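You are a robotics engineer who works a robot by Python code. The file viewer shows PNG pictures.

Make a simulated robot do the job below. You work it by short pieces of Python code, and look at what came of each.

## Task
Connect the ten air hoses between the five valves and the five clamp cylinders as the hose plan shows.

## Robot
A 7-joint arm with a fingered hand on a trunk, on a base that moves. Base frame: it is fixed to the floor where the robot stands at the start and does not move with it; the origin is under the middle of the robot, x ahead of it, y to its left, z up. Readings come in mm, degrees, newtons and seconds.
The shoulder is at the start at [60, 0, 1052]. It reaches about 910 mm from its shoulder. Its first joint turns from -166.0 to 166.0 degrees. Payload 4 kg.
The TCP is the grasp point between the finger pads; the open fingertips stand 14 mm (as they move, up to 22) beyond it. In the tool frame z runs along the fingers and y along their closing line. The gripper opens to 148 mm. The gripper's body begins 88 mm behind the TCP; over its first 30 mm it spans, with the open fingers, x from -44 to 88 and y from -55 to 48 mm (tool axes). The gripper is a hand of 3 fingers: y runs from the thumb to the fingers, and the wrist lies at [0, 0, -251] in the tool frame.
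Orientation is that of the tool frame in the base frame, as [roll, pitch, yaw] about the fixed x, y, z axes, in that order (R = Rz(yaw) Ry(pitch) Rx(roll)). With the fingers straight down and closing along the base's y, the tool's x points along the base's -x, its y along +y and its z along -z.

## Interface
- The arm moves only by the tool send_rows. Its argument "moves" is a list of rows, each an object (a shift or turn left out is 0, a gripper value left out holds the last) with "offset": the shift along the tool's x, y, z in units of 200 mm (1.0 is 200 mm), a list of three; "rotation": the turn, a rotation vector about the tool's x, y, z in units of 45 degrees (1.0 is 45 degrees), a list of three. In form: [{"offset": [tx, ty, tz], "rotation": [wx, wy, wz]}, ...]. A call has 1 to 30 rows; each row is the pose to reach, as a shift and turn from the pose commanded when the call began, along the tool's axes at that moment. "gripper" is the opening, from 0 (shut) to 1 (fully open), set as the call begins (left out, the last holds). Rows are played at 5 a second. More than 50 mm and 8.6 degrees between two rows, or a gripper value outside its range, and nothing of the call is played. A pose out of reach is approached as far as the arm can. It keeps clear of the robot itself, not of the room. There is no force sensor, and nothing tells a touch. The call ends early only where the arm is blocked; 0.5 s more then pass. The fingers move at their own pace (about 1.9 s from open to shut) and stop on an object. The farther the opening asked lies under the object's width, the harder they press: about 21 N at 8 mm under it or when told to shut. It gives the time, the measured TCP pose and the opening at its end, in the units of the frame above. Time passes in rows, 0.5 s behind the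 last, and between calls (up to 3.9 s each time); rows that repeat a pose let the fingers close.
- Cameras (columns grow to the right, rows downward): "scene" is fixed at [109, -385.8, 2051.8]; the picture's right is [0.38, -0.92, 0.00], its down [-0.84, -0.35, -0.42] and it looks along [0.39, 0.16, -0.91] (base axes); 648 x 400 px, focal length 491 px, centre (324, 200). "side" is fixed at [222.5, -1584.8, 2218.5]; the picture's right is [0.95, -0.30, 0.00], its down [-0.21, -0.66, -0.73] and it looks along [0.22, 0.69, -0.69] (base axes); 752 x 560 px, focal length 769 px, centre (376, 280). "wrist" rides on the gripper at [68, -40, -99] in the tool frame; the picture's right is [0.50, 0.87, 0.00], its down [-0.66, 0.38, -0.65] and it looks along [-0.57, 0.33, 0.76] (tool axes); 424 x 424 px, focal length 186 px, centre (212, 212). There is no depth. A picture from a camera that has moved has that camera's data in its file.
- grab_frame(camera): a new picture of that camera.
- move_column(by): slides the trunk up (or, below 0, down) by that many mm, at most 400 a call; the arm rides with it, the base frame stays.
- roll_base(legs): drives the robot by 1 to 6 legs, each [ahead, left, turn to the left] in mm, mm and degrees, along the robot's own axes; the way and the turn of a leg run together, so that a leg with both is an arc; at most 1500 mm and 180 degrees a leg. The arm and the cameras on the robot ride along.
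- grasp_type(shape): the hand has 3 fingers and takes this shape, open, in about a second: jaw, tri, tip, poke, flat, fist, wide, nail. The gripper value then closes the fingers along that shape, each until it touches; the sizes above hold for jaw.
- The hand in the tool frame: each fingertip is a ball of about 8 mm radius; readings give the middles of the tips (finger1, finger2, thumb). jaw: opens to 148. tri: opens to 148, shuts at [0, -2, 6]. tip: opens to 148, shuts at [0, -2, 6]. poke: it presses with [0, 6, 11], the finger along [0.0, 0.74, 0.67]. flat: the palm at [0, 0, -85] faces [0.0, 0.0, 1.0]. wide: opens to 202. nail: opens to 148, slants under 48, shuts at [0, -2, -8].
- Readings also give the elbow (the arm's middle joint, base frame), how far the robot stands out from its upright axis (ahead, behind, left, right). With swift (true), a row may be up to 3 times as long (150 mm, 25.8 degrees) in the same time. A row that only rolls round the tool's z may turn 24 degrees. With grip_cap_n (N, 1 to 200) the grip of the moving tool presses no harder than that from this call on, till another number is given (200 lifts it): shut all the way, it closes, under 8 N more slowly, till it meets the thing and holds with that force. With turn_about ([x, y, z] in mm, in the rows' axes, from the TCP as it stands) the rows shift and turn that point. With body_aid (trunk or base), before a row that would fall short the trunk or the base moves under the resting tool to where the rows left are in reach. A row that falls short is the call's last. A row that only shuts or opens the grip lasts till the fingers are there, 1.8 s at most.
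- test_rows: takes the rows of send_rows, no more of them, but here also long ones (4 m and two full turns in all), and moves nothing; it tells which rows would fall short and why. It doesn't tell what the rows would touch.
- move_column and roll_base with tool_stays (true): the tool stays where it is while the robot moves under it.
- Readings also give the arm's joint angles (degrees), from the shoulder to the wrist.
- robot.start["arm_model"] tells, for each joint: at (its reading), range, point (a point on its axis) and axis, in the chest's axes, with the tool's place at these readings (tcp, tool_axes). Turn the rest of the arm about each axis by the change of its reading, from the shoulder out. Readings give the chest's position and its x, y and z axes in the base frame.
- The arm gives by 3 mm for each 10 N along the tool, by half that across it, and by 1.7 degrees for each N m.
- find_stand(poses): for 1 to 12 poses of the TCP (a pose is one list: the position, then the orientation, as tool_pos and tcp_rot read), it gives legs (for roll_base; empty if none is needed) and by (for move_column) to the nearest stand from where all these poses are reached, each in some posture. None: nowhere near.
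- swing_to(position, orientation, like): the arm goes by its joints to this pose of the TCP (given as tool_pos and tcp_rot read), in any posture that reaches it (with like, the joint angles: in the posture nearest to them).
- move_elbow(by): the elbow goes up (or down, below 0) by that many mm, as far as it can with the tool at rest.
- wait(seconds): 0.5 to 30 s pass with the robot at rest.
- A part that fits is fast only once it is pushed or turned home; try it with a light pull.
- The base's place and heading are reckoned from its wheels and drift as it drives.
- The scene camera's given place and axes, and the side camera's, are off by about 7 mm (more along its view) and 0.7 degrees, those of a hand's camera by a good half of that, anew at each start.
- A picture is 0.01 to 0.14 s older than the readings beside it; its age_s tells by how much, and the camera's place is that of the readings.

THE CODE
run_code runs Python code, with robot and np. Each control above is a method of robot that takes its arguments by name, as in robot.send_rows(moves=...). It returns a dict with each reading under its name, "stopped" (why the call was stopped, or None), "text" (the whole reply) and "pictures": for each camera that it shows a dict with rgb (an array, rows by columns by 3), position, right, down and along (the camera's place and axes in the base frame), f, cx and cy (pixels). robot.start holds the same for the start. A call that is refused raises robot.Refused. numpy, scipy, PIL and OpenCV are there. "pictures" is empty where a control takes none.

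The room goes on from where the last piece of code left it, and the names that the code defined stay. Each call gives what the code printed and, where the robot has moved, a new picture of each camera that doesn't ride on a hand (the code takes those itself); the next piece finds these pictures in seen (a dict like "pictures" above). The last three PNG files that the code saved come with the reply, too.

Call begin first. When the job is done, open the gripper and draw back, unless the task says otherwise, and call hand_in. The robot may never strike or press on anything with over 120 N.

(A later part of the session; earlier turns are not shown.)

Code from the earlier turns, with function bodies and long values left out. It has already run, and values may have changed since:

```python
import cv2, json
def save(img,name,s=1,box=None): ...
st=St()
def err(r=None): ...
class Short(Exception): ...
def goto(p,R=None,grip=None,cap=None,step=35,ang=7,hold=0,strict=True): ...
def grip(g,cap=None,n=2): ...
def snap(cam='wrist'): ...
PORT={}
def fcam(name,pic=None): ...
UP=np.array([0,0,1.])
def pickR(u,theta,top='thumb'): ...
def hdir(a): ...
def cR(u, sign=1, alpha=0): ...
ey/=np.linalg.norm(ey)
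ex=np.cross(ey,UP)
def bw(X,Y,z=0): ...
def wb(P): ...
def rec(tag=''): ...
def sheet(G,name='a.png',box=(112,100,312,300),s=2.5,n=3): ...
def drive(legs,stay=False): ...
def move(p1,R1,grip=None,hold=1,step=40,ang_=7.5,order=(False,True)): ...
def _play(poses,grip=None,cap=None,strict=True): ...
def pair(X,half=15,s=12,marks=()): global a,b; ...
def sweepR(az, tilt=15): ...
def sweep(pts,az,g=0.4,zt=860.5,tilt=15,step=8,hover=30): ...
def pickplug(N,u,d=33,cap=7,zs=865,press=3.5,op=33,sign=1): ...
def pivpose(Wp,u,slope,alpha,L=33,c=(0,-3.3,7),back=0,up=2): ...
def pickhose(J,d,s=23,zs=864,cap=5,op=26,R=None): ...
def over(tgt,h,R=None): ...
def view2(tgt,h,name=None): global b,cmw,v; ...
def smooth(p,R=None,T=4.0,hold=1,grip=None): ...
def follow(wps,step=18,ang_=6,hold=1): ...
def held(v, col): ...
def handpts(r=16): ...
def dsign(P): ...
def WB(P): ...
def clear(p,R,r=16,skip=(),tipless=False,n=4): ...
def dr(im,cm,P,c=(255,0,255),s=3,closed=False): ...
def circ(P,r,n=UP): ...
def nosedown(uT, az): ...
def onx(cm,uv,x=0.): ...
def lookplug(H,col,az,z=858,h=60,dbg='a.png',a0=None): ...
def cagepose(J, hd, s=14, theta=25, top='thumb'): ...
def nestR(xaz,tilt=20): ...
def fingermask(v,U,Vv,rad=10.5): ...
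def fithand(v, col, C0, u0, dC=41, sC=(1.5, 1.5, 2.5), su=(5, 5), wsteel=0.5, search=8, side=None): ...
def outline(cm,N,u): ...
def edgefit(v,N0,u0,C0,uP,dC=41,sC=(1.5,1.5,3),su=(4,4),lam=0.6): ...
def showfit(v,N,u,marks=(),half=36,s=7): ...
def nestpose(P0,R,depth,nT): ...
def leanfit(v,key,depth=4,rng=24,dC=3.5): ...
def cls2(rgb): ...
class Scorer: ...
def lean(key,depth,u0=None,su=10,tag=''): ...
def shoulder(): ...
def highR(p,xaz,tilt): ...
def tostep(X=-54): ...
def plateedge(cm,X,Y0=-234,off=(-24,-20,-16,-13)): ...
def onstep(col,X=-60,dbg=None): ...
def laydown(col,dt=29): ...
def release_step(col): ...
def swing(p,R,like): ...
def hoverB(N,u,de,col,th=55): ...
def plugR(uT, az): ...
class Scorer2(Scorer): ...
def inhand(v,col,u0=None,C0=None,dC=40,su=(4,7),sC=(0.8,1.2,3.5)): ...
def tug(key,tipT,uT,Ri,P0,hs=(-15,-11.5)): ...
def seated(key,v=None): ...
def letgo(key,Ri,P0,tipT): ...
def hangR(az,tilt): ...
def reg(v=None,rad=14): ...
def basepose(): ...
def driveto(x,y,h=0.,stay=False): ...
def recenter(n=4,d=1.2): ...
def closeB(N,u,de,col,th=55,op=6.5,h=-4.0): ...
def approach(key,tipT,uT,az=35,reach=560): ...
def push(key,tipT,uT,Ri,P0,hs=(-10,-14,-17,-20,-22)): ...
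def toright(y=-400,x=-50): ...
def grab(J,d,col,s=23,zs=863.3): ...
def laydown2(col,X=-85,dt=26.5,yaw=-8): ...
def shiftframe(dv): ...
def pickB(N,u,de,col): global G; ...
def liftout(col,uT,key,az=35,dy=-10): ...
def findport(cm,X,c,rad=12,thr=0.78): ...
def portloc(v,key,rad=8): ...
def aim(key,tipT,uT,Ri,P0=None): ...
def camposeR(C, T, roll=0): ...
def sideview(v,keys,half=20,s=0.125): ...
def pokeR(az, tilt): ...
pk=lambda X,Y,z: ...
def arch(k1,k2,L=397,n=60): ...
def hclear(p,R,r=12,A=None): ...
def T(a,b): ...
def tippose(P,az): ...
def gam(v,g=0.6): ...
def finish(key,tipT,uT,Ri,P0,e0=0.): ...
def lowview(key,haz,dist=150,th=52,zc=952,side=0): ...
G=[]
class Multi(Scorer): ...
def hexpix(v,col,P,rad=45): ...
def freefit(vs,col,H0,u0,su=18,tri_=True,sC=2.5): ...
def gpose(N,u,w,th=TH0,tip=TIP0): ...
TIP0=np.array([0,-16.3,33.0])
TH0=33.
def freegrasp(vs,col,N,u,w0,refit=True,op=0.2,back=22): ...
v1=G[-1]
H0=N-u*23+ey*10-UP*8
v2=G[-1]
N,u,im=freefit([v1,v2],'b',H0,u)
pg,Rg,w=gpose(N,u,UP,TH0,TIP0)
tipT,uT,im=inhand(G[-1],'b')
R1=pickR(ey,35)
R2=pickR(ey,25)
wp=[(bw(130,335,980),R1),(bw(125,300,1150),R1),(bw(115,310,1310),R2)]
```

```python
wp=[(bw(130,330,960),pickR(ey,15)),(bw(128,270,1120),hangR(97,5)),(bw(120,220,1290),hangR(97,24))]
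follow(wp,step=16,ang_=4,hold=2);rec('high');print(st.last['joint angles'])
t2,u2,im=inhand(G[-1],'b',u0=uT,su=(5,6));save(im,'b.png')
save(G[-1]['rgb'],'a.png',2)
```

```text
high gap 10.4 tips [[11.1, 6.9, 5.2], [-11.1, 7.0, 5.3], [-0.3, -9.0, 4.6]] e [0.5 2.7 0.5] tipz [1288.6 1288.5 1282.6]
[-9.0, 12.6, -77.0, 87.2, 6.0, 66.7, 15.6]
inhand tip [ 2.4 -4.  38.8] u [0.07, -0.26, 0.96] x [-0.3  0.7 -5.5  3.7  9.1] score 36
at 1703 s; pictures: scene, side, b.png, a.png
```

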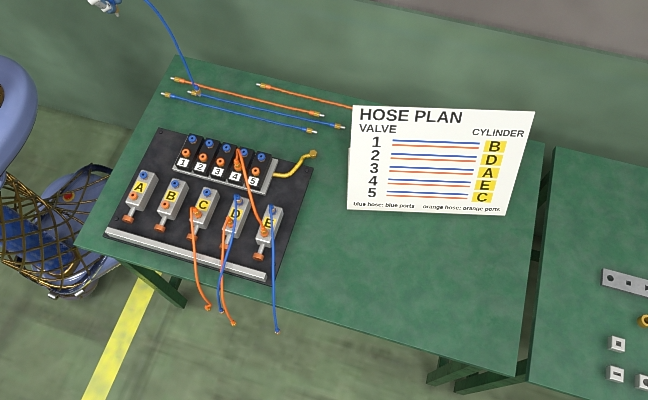

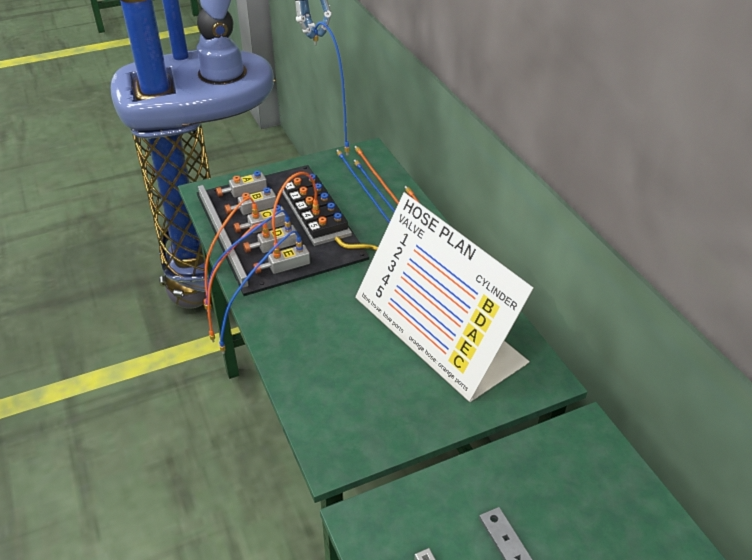

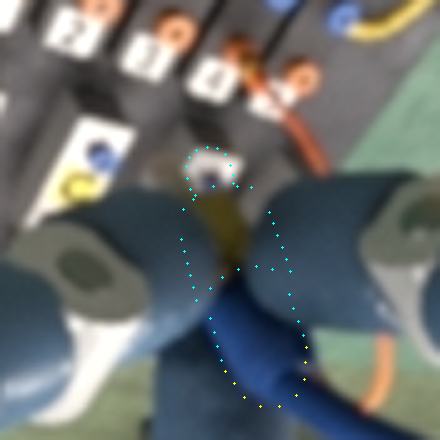

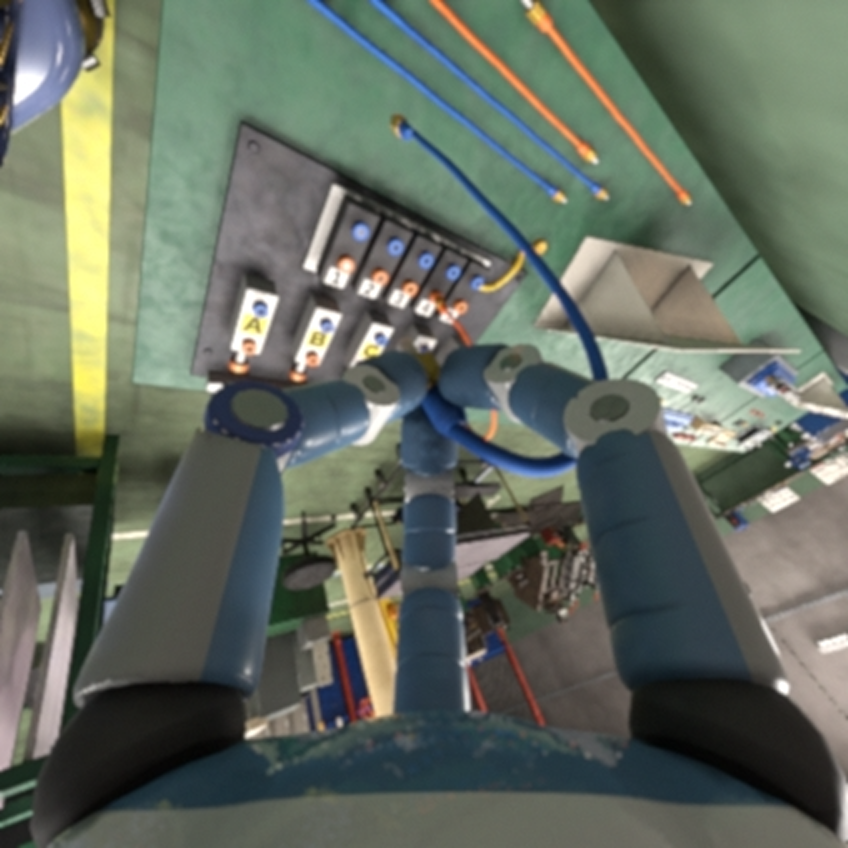

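```python
cs=fcam('scene',seen['scene']);cd=fcam('side',seen['side'])
T((196,91),(346,148))
class MultiT(Scorer):
    def __init__(s,vs,col): s.S=[Scorer2(v,col) for v in vs]
    def __call__(s,N,u,sg=1.2,tip=True): return sum(q(N,u,sg,tip) for q in s.S)/len(s.S)**0.5
    def show(s,N,u,half=40,k=5): return np.hstack([q.show(N,u,half,k) for q in s.S[-3:]])
def inhandM(vs,col,u0=None,su=(5,7),sC=(0.8,1.2,3.5)):
    u0=np.array([0,-np.sin(np.radians(28)),np.cos(np.radians(28))]) if u0 is None else u0
    tp=vs[-1]['tips'];C0=np.array([(tp[0,0]+tp[1,0])/2,(tp[0,1]+tp[1,1])/2-3.0,5.0])
    ax=np.array([[1,0,0],np.cross(u0,[1,0,0.]),u0]).T
    S_=MultiT(vs,col);N,u,x,s_=S_.fit(C0,u0,36,sC,su,axes=ax,lam=1.0);print('inhand tip',N,'u',u.round(2).tolist(),'x',x,'score %.0f'%s_);return N,u,S_.show(N,u,half=44,k=5)
G=[]
smooth(bw(60,300,1320),hangR(70,26),T=2.5,hold=0);rec('a')
b,_=basepose();print(wb(b))
d=bw(-330,650,0)-b;drive([[float(d[0]),float(d[1]),0]]);rec('b');print(wb(st.p),st.last['joint angles'])
```

```text
[163.8 124.3 963.5] [0.6, 0.6]
a gap 10.5 tips [[11.1, 6.9, 5.2], [-10.0, 7.1, 4.4], [0.1, -10.3, 4.6]] e [-0.3  0.6 -0.3] tipz [1318.1 1318.8 1311.1]
[-112.1  676.1    0. ]
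base [160.8, 726.9, -0.5]
b gap 10.8 tips [[11.1, 6.9, 5.2], [-10.0, 7.1, 4.4], [0.1, -10.3, 4.6]] e [0. 0. 0.] tipz [1318.6 1319.3 1311.6]
[-159.1  280.3 1320.2] [-46.8, 21.6, -120.5, 95.1, 3.3, 74.8, 36.9]
at 1714 s; pictures: scene, side
```

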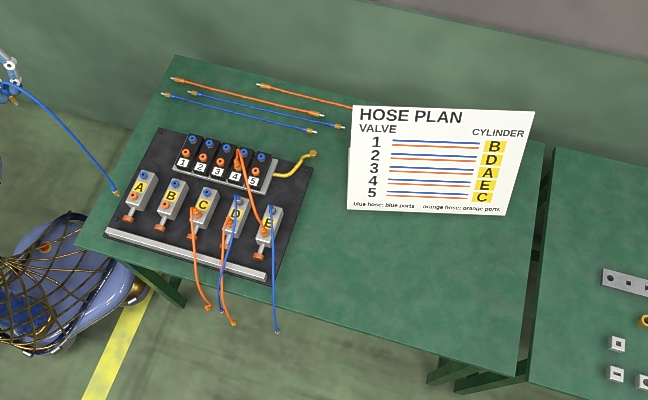

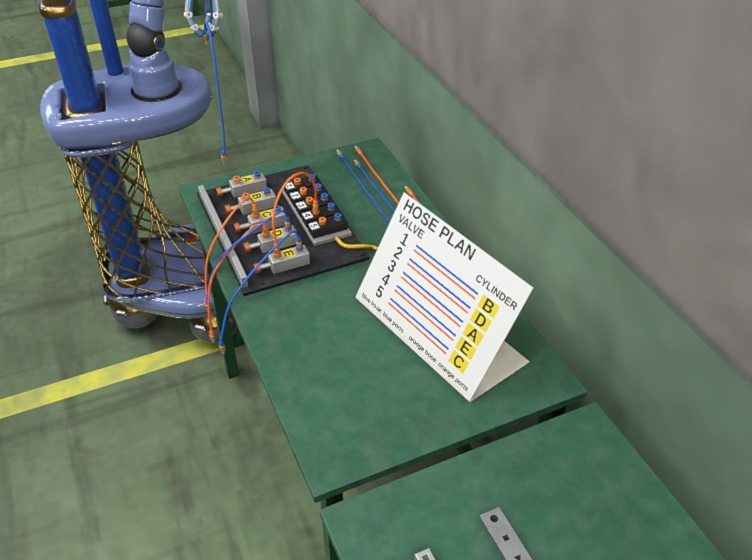

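```python
smooth(bw(-410,270,1300),hangR(35,26),T=3.0,hold=0);rec('c')
smooth(bw(-420,200,1090),hangR(30,26),T=2.5,hold=0);rec('d')
smooth(bw(-420,90,1080),hangR(30,26),T=2.0,hold=2);rec('e');print(st.last['joint angles'])
tipT,uT,im=inhandM(G,'b');save(im,'a.png')
```

```text
c gap 10.7 tips [[11.1, 6.9, 5.2], [-10.0, 7.1, 4.4], [0.1, -10.3, 4.6]] e [-1.3 -0.2  2.3] tipz [1300.7 1301.5 1293.6]
d gap 10.7 tips [[11.1, 6.9, 5.2], [-10.0, 7.1, 4.4], [0.1, -10.3, 4.6]] e [-0.3 -0.6  0.5] tipz [1088.9 1089.6 1081.9]
e gap 10.7 tips [[11.1, 6.9, 5.2], [-10.0, 7.1, 4.4], [0.1, -10.3, 4.6]] e [-0.1  0.   1.8] tipz [1080.2 1081.  1073.1]
[-57.7, -44.2, -124.2, 84.5, -65.0, 71.8, 95.9]
inhand tip [ -1.9 -10.3  36.8] u [-0.06, -0.42, 0.91] x [-0.4  0.3 -1.1 -3.3  3.2] score 73
at 1732 s; pictures: scene, side, a.png
```

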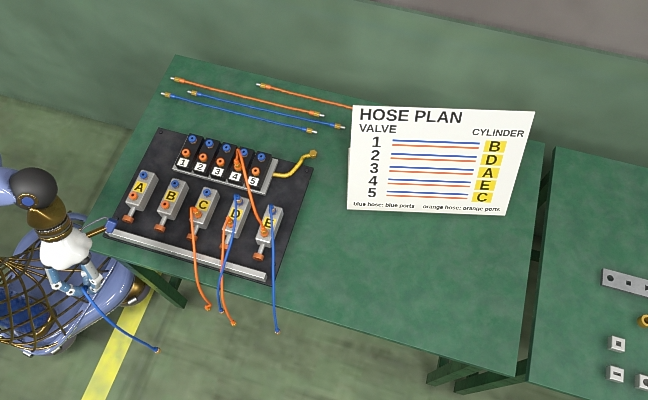

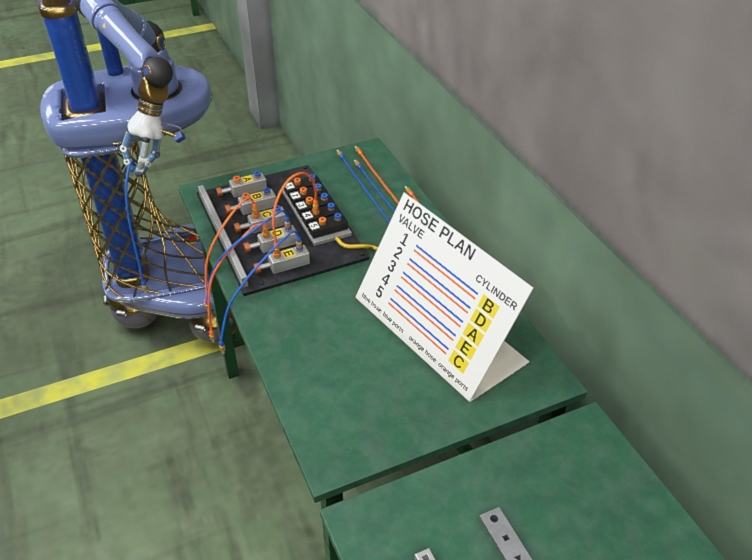

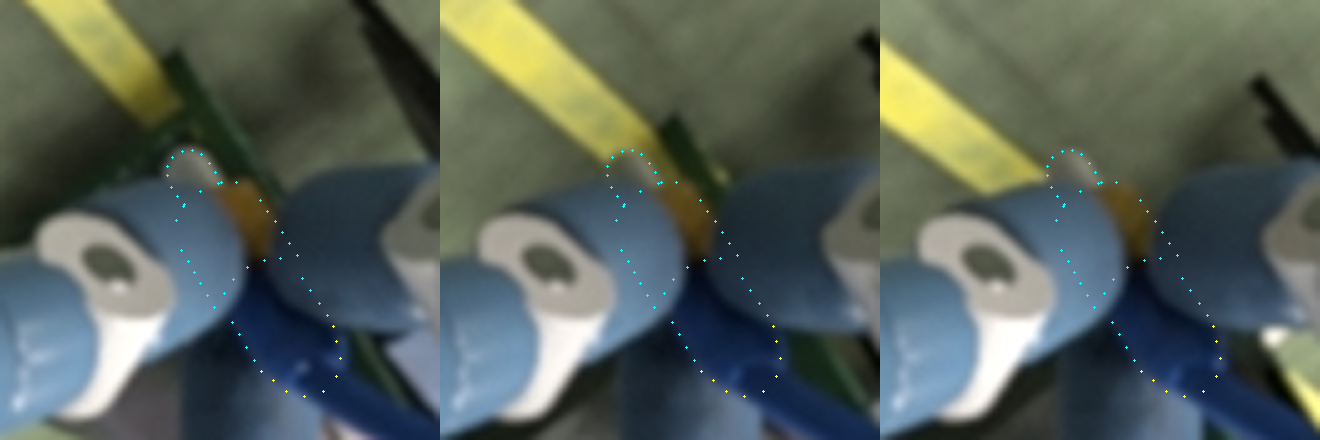

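```python
cs=fcam('scene',seen['scene']);cd=fcam('side',seen['side'])
h=T((156,349),(141,280));print(wb(st.p+st.R@tipT),st.last['elbow'])
dY=wb(h)[1]-wb(st.p+st.R@tipT)[1];print(dY)
key='Cb';az=65
wp=[tippose(bw(-300,35-dY,1045),25),tippose(bw(-190,45,1030),35),tippose(bw(-120,25,990),55),tippose(PORT[key]+UP*32,az)]
for p,R in wp: print(hclear(p,R),clear(p,R,12,n=2))
follow(wp,step=12,ang_=5,hold=2);G=[];rec('near');print(st.last['joint angles'])
save(G[-1]['rgb'],'b.png',2)
```

```text
[-490.5    5.   786.5] [2.1, 2.1]
[-427.    89.  1042.4] [113.4, 498.7, 1383.7]
-84.01266338356034
{'4o': 221} [('rail', 174.9), ('rodB', 178.6)]
{'4o': 118} [('plugCo', 108.6), ('pBo', 135.7)]
{'4o': 79} [('plugCo', 72.0), ('pCb', 96.1)]
{'4o': 47} [('plugCo', 47.3), ('pCb', 50.5)]
near gap 10.7 tips [[11.1, 6.9, 5.2], [-10.9, 6.2, 5.1], [0.1, -10.3, 4.6]] e [ 0.  -1.1  2.7] tipz [987.7 986.2 980.3]
[-92.8, -63.9, -123.8, 66.9, -77.2, 66.9, 88.1]
at 1741 s; pictures: scene, side, b.png
```

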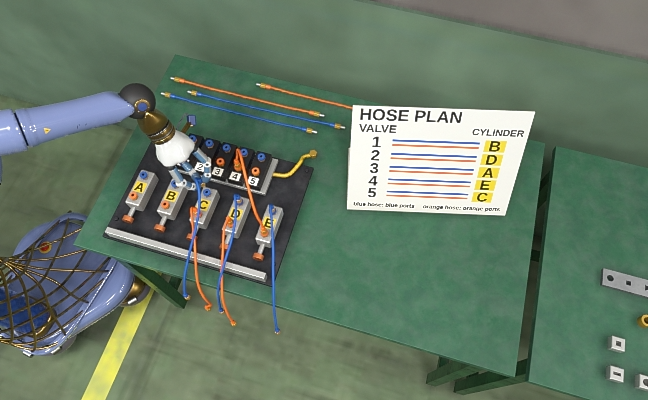

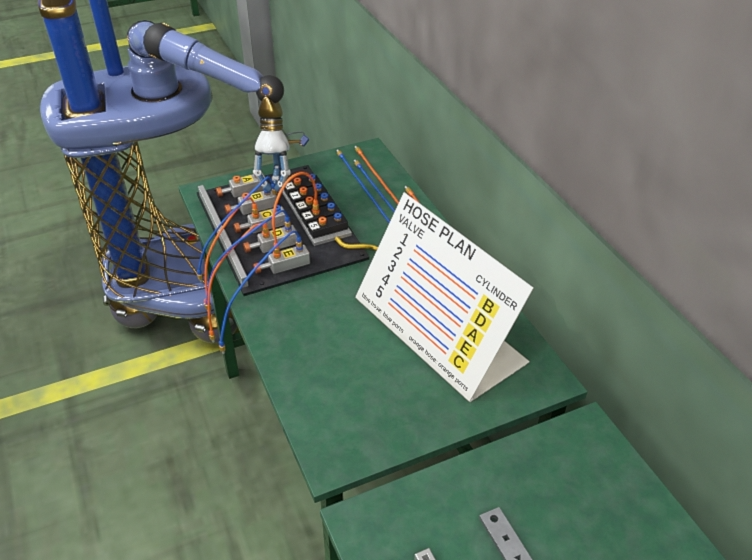

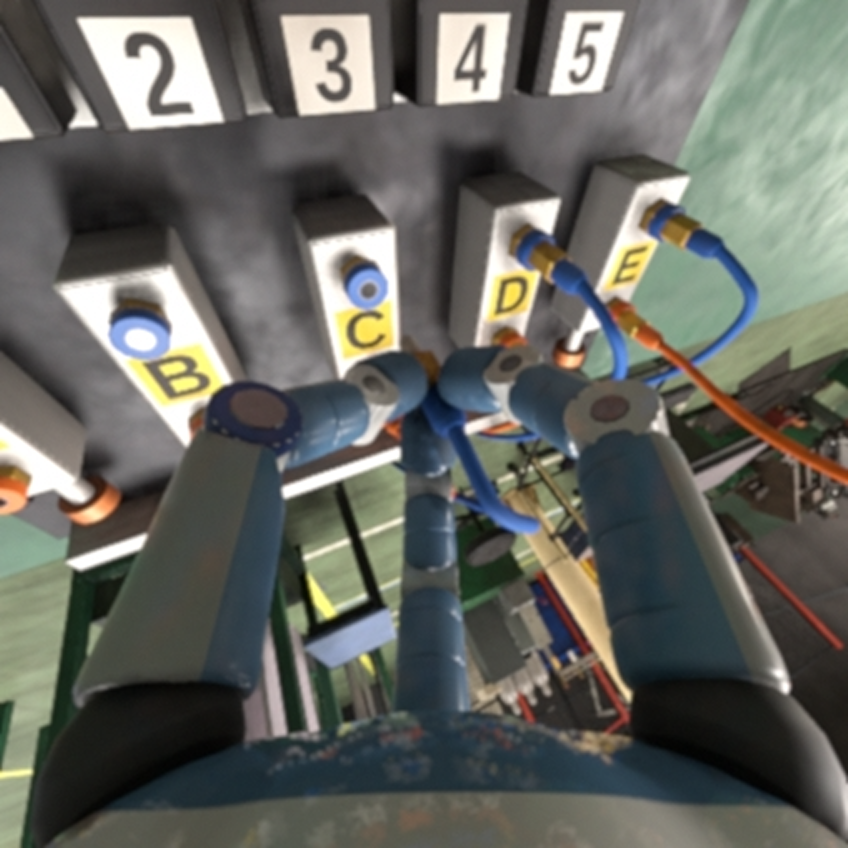

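```python
def measure_over(key,az):
    global tipT,uT,G
    p0=st.p.copy();vs=[];E=[];ER=[]
    for dv in (hdir(az)*10+UP*6,hdir(az+90)*10,hdir(az+200)*6+UP*3,UP*-4):
        goto(p0+dv,st.R,step=6,hold=2);vs.append(snap());e,er=err();E.append(e);ER.append(er)
    e=np.mean(E,0);print('mean err',e);st.p=st.p+e*[0,0,1]
    t2,u2,im=inhandM(vs,key[1],u0=uT,su=(4,4));G=vs+[snap()];return t2,u2,im
t2,u2,im=measure_over(key,az);save(im,'b.png')
if np.linalg.norm(t2-tipT)<4:
    tipT,uT=t2,u2;Ri=plugR(uT,az)
    P0,ims=aim(key,tipT,uT,Ri);save(np.hstack([cv2.resize(i,(400,400)) for i in ims]),'a.png')
```

```text
mean err [-1.1  0.2  1.6]
inhand tip [ -0.8 -10.3  36.2] u [-0.01, -0.41, 0.91] x [-0.3  0.3 -1.9  2.7  0.4] score 63
+3 gap 10.1 tips [[10.4, 6.8, 5.6], [-10.7, 6.8, 4.9], [0.1, -10.3, 4.6]] e [-1.2 -1.3 -0.5] tipz [953.9 954.4 947.6]
-2 gap 10.8 tips [[10.4, 6.8, 5.6], [-11.5, 5.8, 4.4], [0.1, -8.6, 4.6]] e [-0.8  0.3  0.8] tipz [950.2 950.7 944.6]
-6 gap 10.7 tips [[10.4, 6.8, 5.6], [-9.8, 7.4, 4.6], [0.1, -8.6, 4.6]] e [-0.5 -0.9  1. ] tipz [946.4 947.4 940.8]
at 1753 s; pictures: scene, side, b.png, a.png
```

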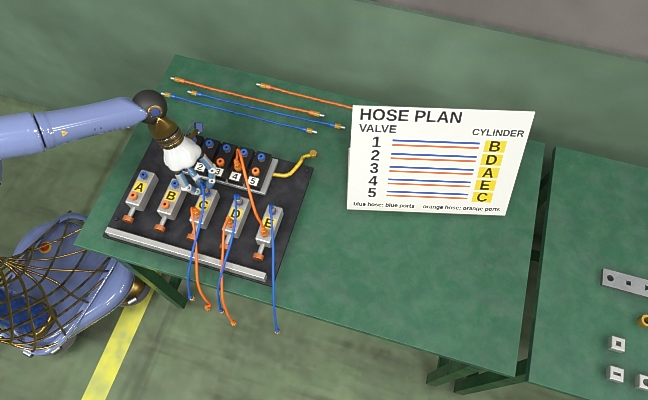

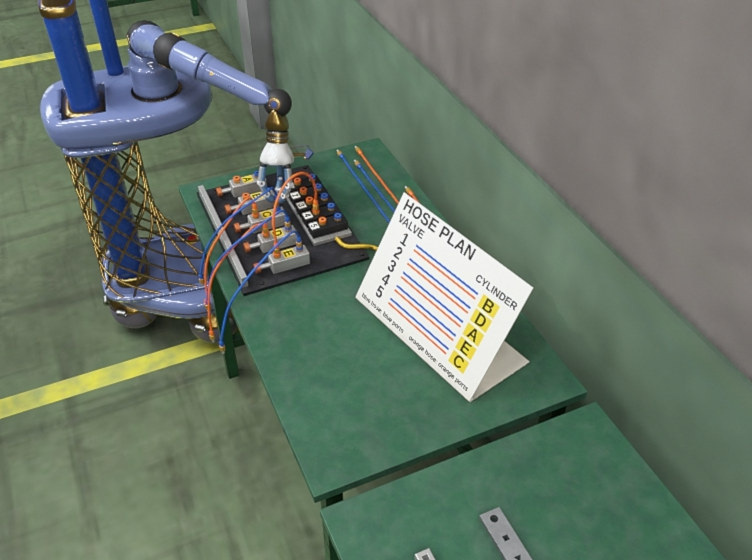

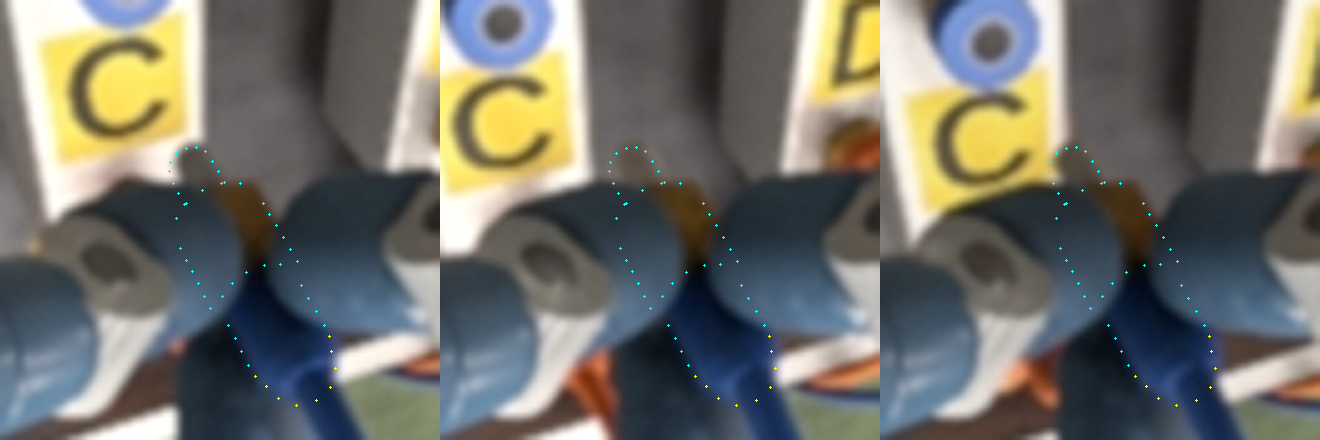

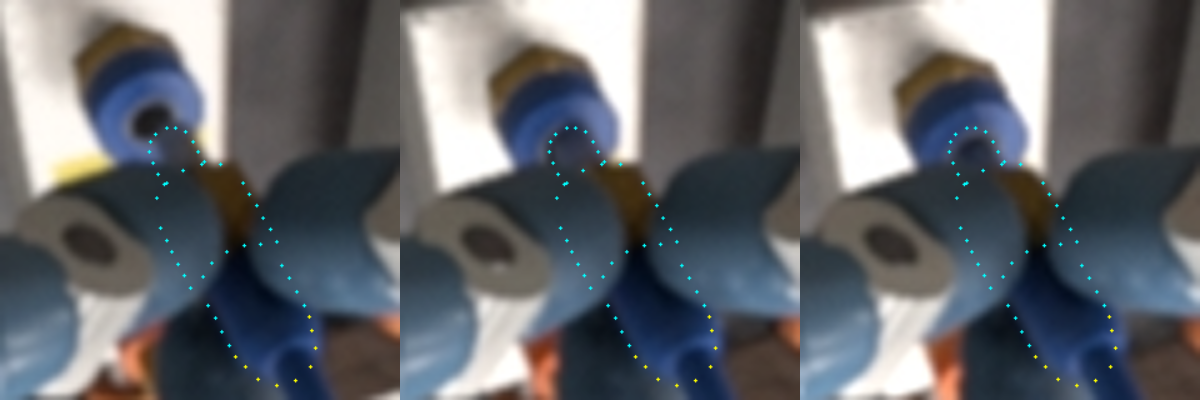

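```python
finish(key,tipT,uT,Ri,P0,0.)
```

```text
cmd,lag,depth [(-10, np.float64(1.6), np.float64(8.4)), (-14, np.float64(4.8), np.float64(9.2)), (-17, np.float64(3.2), np.float64(13.8)), (-20, np.float64(6.7), np.float64(13.3)), (-22, np.float64(5.4), np.float64(16.6))] gap 11.1
-16.1 gap 11.3 tips [[9.5, 6.8, 4.4], [-11.0, 8.2, 5.1], [0.4, -10.4, 4.4]] e [-1.1 -0.   0.6] tipz [937.  936.8 929.8]
-13.100000000000001 gap 10.1 tips [[10.6, 5.8, 4.9], [-11.4, 5.9, 4.9], [0.4, -10.4, 4.4]] e [-1.6 -1.3 -1.2] tipz [937.3 937.2 931. ]
-11.100000000000001 gap 9.6 tips [[10.6, 5.8, 4.9], [-11.4, 5.9, 4.9], [0.4, -10.4, 4.4]] e [ 0.4 -1.4 -3.1] tipz [937.4 937.3 931.1]
seated depth 14.3 score 45 0
LATCHED
at 1769 s; pictures: scene, side, a.png
```

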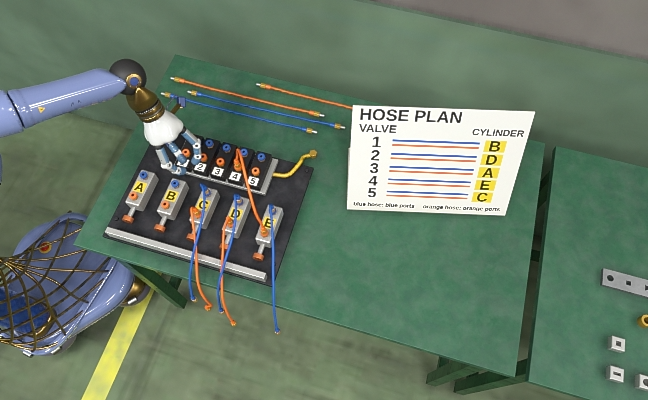

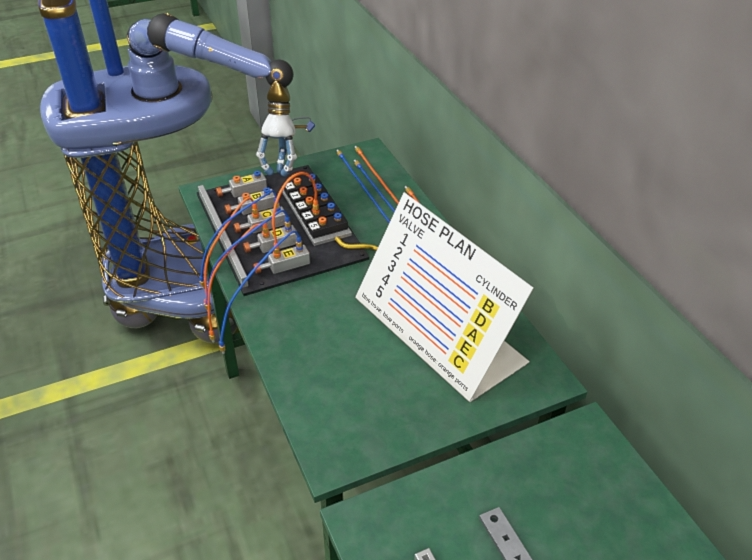

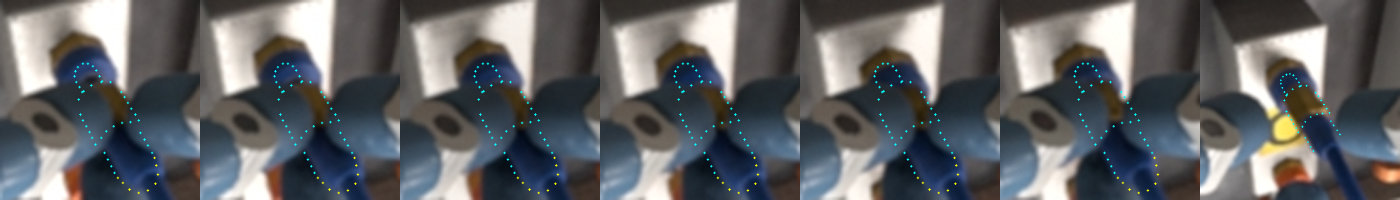

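```python
def toleft(X=-112,Y=672):
    goto(st.p+UP*(1090-st.p[2])+ey*60,st.R,step=25,hold=0)
    b,_=basepose();d=bw(X,Y,0)-b;drive([[float(d[0]),float(d[1]),0]])
    swing(bw(100,230,1080),cR(hdir(75),1),[45,25,-20,98,10,60,-70])
    goto(bw(0,190,1010),cR(hdir(70),1),hold=1);recenter();reg(rad=25)
def overhang(H,col,Xo=135,Yo=325):
    global G
    G=[];N,u,J,d,v=lookplug(H,col,75,dbg='c.png');print(wb(N),wb(J))
    pickhose(J,d,s=23,zs=863.5);goto(st.p+UP*10,st.R,step=4,hold=1);rec('up');h=held(G[-1],col);print('held',h)
    if h<0.5: raise Short()
    R2=cR(ey,1);X0,Y0,z0=wb(st.p)
    follow([(bw((X0+Xo)/2,max(Y0+20,270),z0),R2),(bw(Xo,Yo,z0-2),R2)],step=12,hold=1);goto(bw(Xo,Yo,859),R2,step=3,hold=1)
    grip(0.2,n=5);goto(st.p+UP*35,R2,step=8,hold=3);rec('rel');v1=G[-1]
    H0=bw(Xo-3,Yo+37,818);dip=np.radians(38);u0=ey*np.cos(dip)-UP*np.sin(dip)
    move(H0+UP*62-ey*5+ex*12,pickR(ey,20),hold=2,order=(False,));rec('v2');v2=G[-1]
    N,u,im=freefit([v1,v2],col,H0,u0);save(im,'a.png',1.2);return N,u,[v1,v2]
toleft()
N,u,vs=overhang(bw(195,259,858),'b',Xo=160)
```

```text
base [379.5, 768.9, -0.5]
swing [39.5, 23.9, -29.9, 97.0, 13.3, 62.4, -59.6] (array([ 0.2, -0.1,  2.8]), array([-0.2, -0.3, -0.3]))
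recenter [ 0.9 -0.9  3.6] [0.02, -0.09, -0.13]
reg n 5 [ 4.2 -0.   0.4] [0.03, 0.04, -0.2] T -0.86 [-6.3 12.8  0. ]
N [733.7 422.8 858. ] u 96.7 cost 198 hose 97.9 0.87
[197.1 278.9 858. ] [197.2 232.4 858. ]
down gap 26.3 tips [[18.1, 9.8, 5.6], [-18.3, 10.8, 6.4], [-0.2, -20.1, 6.0]] e [-0.9 -0.6  1.7] tipz [859.5 858.7 859.3]
shut gap 0.8 tips [[9.1, 7.3, 6.5], [-9.3, 5.6, 7.0], [0.0, -10.0, 6.9]] e [-2.2 -1.4  1.9] tipz [858.8 858.4 858.6]
up gap 0.7 tips [[9.1, 7.3, 6.5], [-7.9, 5.6, 7.0], [0.0, -10.0, 6.9]] e [ 0.7  1.3 -1.2] tipz [865.8 865.3 865.4]
held 0.9861810803413391
rel gap 31.3 tips [[18.1, 11.3, 5.5], [-19.6, 10.8, 6.2], [-0.2, -23.1, 4.9]] e [-1.9  0.8 -1.4] tipz [887.  886.4 887.7]
v2 gap 31.3 tips [[18.1, 11.3, 5.5], [-19.6, 10.8, 6.2], [-0.2, -23.1, 4.9]] e [-1.9  0.6 -1.4] tipz [869.4 869.2 881.9]
hex px [([222.0, 99.0], 337), None]
free tip [144.9 378.4 787.8] az 102.7 dip 48.0 x [-10.5  -0.1 -13.1   2.  -10.7] score 120
at 1801 s; pictures: scene, side, c.png, a.png
```

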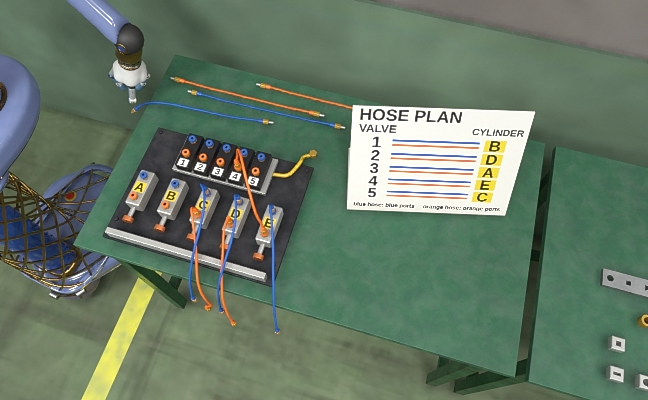

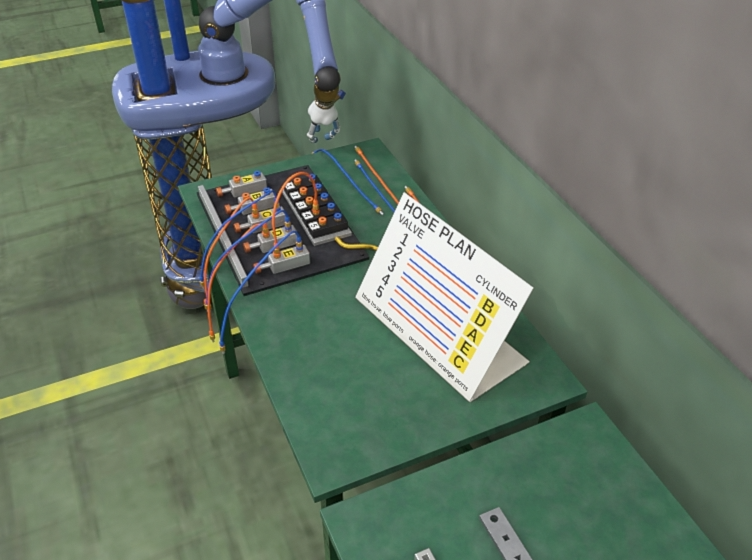

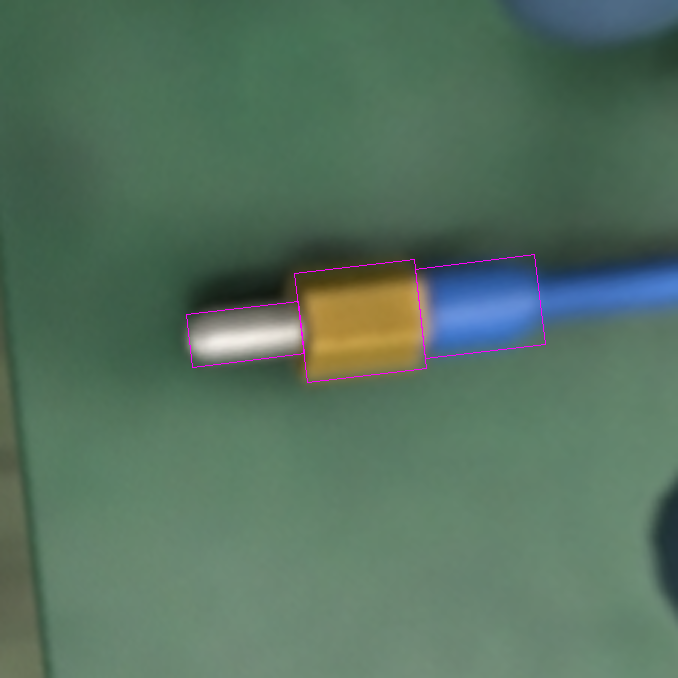

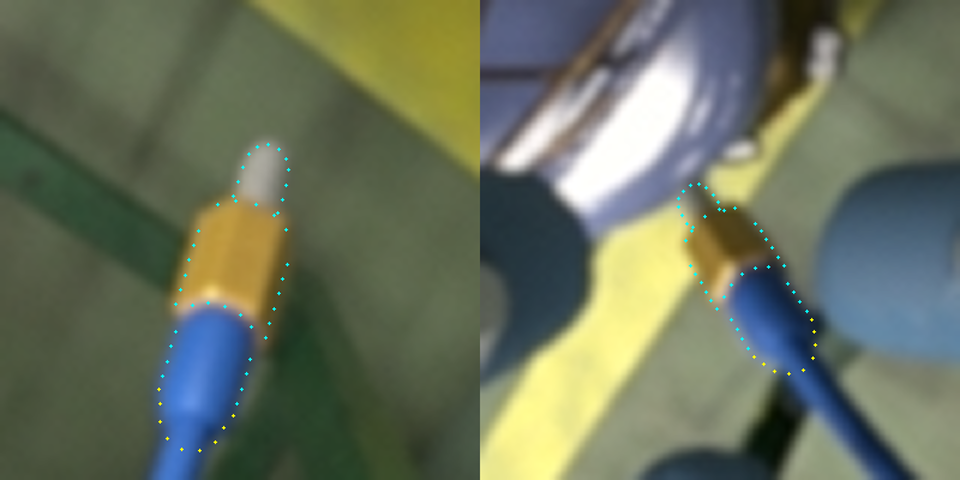

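```python
def takefree(vs,col,N,u,w0=UP,lift=None):
    global tipT,uT
    N,u,im=freefit(vs,col,N-u*23,u,su=8,tri_=False,sC=3)
    pg,Rg,w=gpose(N,u,w0,TH0,TIP0)
    move(pg+w*35+UP*20,Rg,hold=0,order=(False,))
    freegrasp(vs,col,N,u,w0)
    grip(6.5/148,cap=21,n=6);rec('shut')
    goto(st.p+(UP*50+ey*5 if lift is None else lift),st.R,step=5,hold=2);rec('up')
    tipT,uT,im=inhandM(G[-2:],col);sheet(G[-3:],box=(132,110,292,270),s=2.6,n=3);save(im,'b.png')
takefree(vs,'b',N,u)
```

```text
free tip [144.7 378.6 787.1] az 102.6 dip 47.7 x [-0.2  0.1 -0.8  0.   0.2] score 135
[146.9 357.3 817. ] [('bench', 7.4), ('plate', 76.7)]
near gap 31.3 tips [[18.1, 11.3, 5.5], [-19.6, 10.8, 6.2], [0.7, -22.5, 5.9]] e [-0.3  0.4 -1.3] tipz [823.2 822.6 828.4]
free tip [144.1 379.1 788.3] az 103.6 dip 46.6 x [-0.3  0.1  1.   1.   0.9] score 171
at gap 31.3 tips [[18.1, 11.3, 5.5], [-19.6, 10.8, 6.2], [0.7, -22.5, 5.9]] e [-2.1  0.7 -0.7] tipz [809.8 809.3 815.3]
at [  1.8 -16.4  33.2] [0.05, -0.56, 0.83] [ 0.6  0.2  0.4  3.  -0.8] 64
shut gap 10.8 tips [[10.9, 5.0, 4.9], [-11.5, 4.7, 5.1], [1.0, -11.2, 5.3]] e [-2.1  0.7 -0.8] tipz [811.4 811.3 813.8]
up gap 11.1 tips [[10.2, 6.6, 4.9], [-10.9, 6.2, 5.2], [0.0, -9.9, 4.2]] e [-2.   0.4 -0.5] tipz [861.4 861.2 865.1]
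inhand tip [ -0.6 -12.5  35.9] u [0.02, -0.44, 0.9] x [-0.8 -0.9 -1.3  0.9  2.2] score 38
at 1810 s; pictures: scene, side, c.png, a.png, b.png
```

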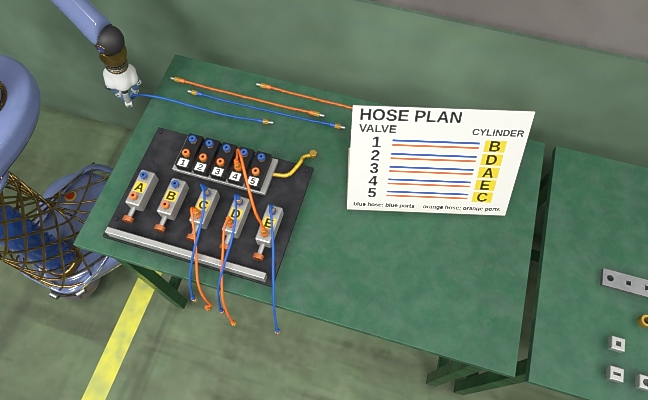

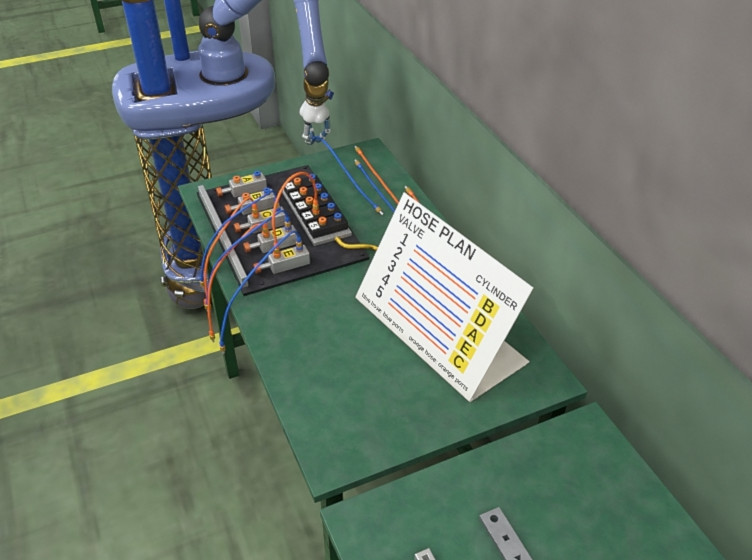

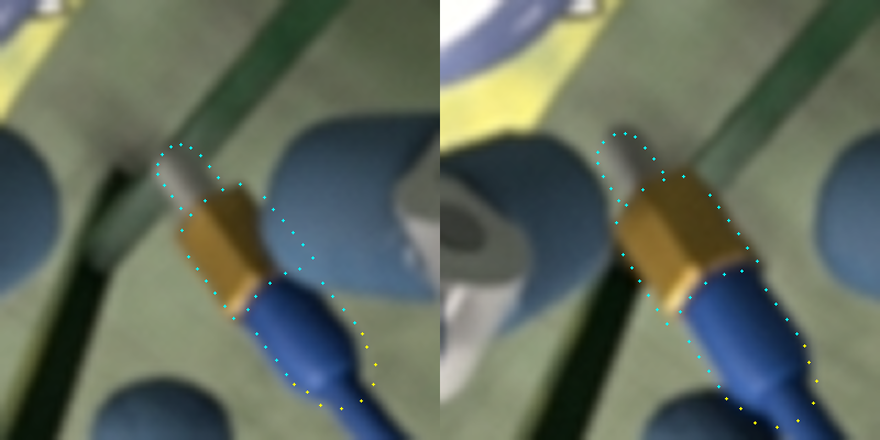

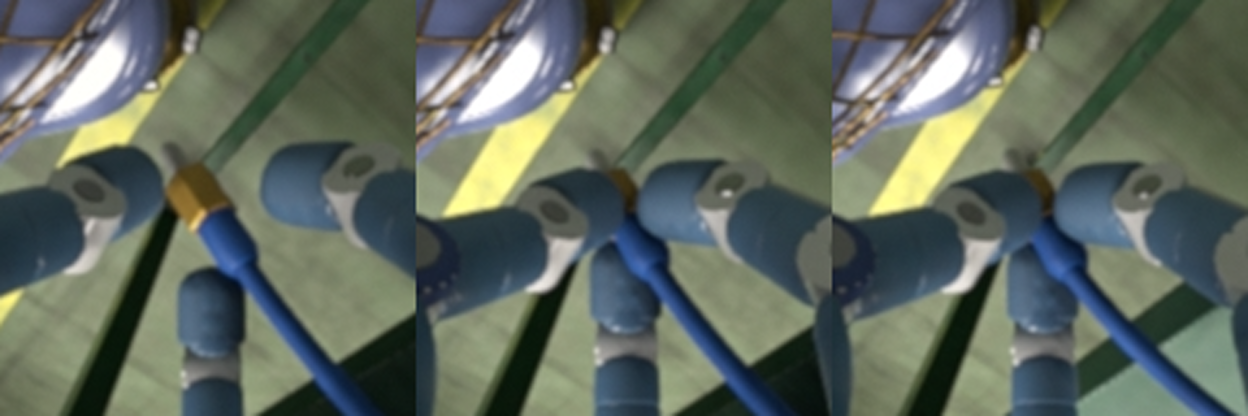

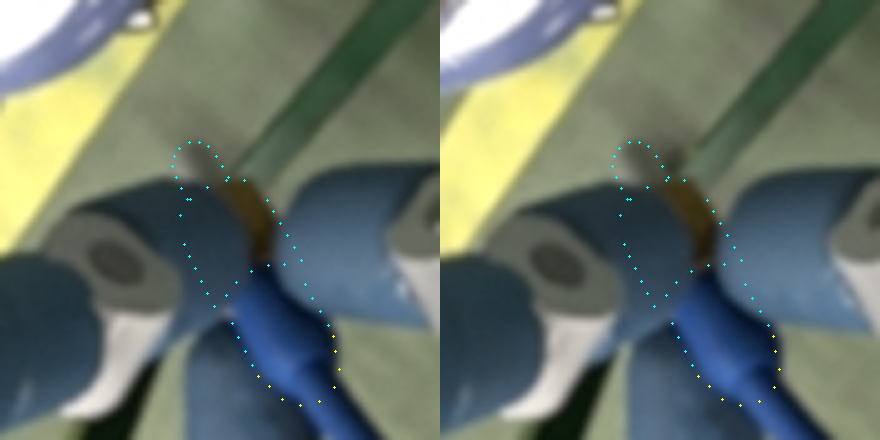

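```python
def lifthigh():
    global G
    X0=wb(st.p)[0];G=[]
    wp=[(bw(X0-3,335,960),pickR(ey,12)),(bw((X0+120)/2,270,1120),hangR(97,8)),(bw(120,225,1290),hangR(97,24))]
    follow(wp,step=16,ang_=4,hold=0)
    smooth(bw(60,300,1320),hangR(70,26),T=2.5,hold=0);rec('a')
lifthigh()
b,_=basepose();d=bw(-330,720,0)-b;drive([[float(d[0]),float(d[1]),0]]);rec('b');print(wb(st.p),st.last['joint angles'])
smooth(bw(-230,420,1300),hangR(45,26),T=2.0,hold=0);rec('c');print(st.last['joint angles'])
```

```text
a gap 10.9 tips [[10.3, 5.9, 4.3], [-11.6, 6.4, 5.3], [0.0, -9.9, 4.2]] e [-1.6  0.8 -0.4] tipz [1318.3 1317.7 1311.5]
base [154.9, 794.9, -0.8]
b gap 10.1 tips [[10.3, 5.9, 4.3], [-11.6, 6.4, 5.3], [-0.3, -10.4, 5.0]] e [0. 0. 0.] tipz [1318.5 1317.9 1310.7]
[-161.1  354.9 1319.8] [-9.3, -14.6, -47.4, 96.3, -35.4, 85.0, 70.8]
c gap 11.5 tips [[10.3, 5.9, 4.3], [-11.6, 6.4, 5.3], [0.1, -10.1, 3.7]] e [-0.3 -0.5 -1. ] tipz [1297.6 1297.1 1291.3]
[1.3, -23.0, -35.3, 106.8, -38.6, 95.9, 96.3]
at 1829 s; pictures: scene, side
```

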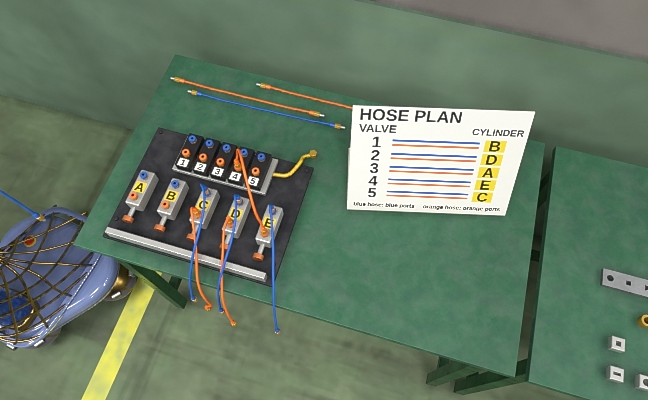

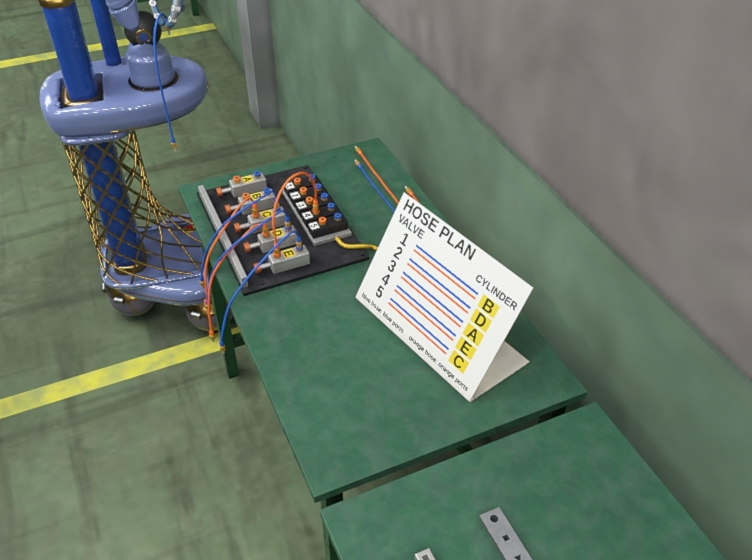

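```python
cs=fcam('scene',seen['scene']);cd=fcam('side',seen['side'])
T((42,218),(174,146))
smooth(bw(-190,425,1200),hangR(30,26),T=1.6,hold=0);rec('d')
smooth(bw(-150,410,1085),hangR(5,26),T=2.0,hold=2);rec('e');print(st.last['joint angles'],st.last['elbow'])
tipT,uT,im=inhandM(G,'b',u0=uT);save(im,'a.png')
```

```text
[-292.5  334.4  965.6] [0.2, 0.2]
d gap 10.9 tips [[10.3, 5.9, 4.3], [-11.6, 6.4, 5.3], [0.1, -10.1, 3.7]] e [-0.3 -0.2  1.4] tipz [1200.2 1199.4 1193.6]
e gap 10.9 tips [[10.3, 5.9, 4.3], [-11.6, 6.4, 5.3], [0.4, -9.2, 5.7]] e [ 0.4 -0.2  1.1] tipz [1084.8 1084.1 1077. ]
[8.7, 15.2, -42.0, 115.5, -12.4, 67.9, 128.4] [327.5, 750.6, 1473.1]
inhand tip [ -1.4 -11.9  37.4] u [-0.01, -0.43, 0.9] x [-0.2  0.3 -0.2 -1.7  0.3] score 69
at 1838 s; pictures: scene, side, a.png
```

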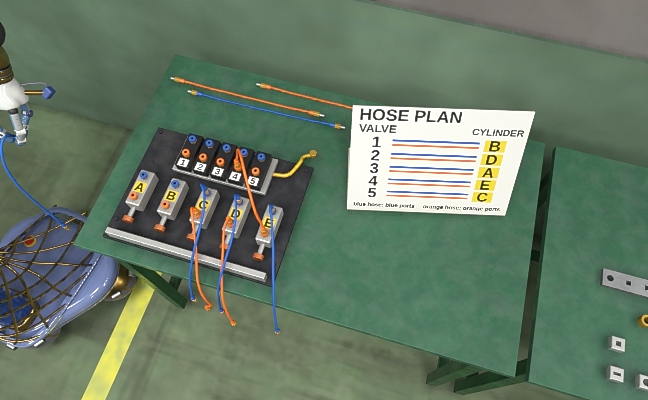

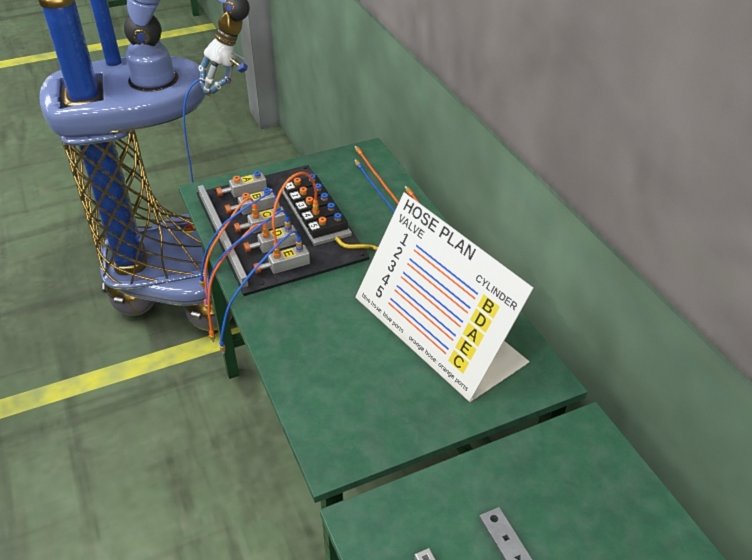

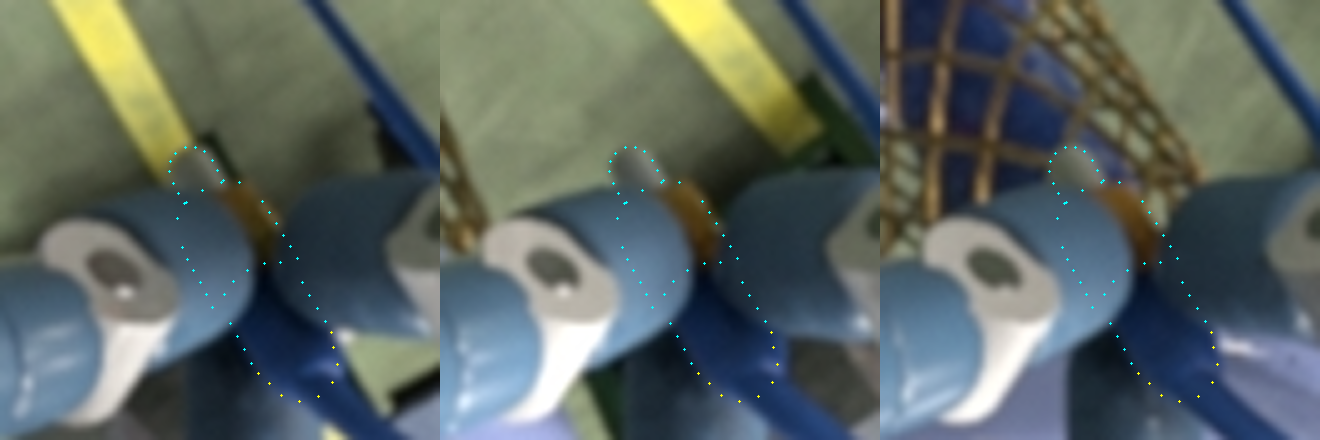

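```python
key='Ab';az=-10
wp=[tippose(bw(-70,370,1040),0),tippose(bw(-55,260,1010),-8),tippose(bw(-80,200,975),az),tippose(PORT[key]+UP*32,az)]
for p,R in wp: print(hclear(p,R),clear(p,R,12,n=2))
follow(wp,step=12,ang_=5,hold=2);G=[];rec('near');print(st.last['joint angles'])
t2,u2,im=measure_over(key,az);save(im,'a.png')
save(G[-1]['rgb'],'b.png',2);print(portloc(G[-1],key,rad=14),PORT[key])
```

```text
{'4o': 347} [('bench', 219.1), ('pAb', 225.8)]
{'4o': 224} [('pAb', 137.4), ('cylA', 142.4)]
{'4o': 153} [('pAb', 80.6), ('cylA', 92.9)]
{'4o': 129} [('pAb', 51.6), ('cylA', 65.7)]
near gap 11.1 tips [[10.3, 5.9, 4.3], [-11.6, 6.4, 5.3], [-0.3, -10.3, 3.8]] e [ 2.  -0.3  1.1] tipz [987.2 986.2 980.5]
[42.3, 65.6, -34.6, 46.5, 10.0, 87.9, 123.6]
mean err [ 1.2  0.2 -0.1]
inhand tip [ -1.9 -12.2  37.2] u [-0.03, -0.44, 0.9] x [ 0.2  0.4 -0.4 -0.7 -0.5] score 47
(array([455.1, 289.4, 915.7]), 3) [455.  290.7 916.3]
at 1853 s; pictures: scene, side, a.png, b.png
```

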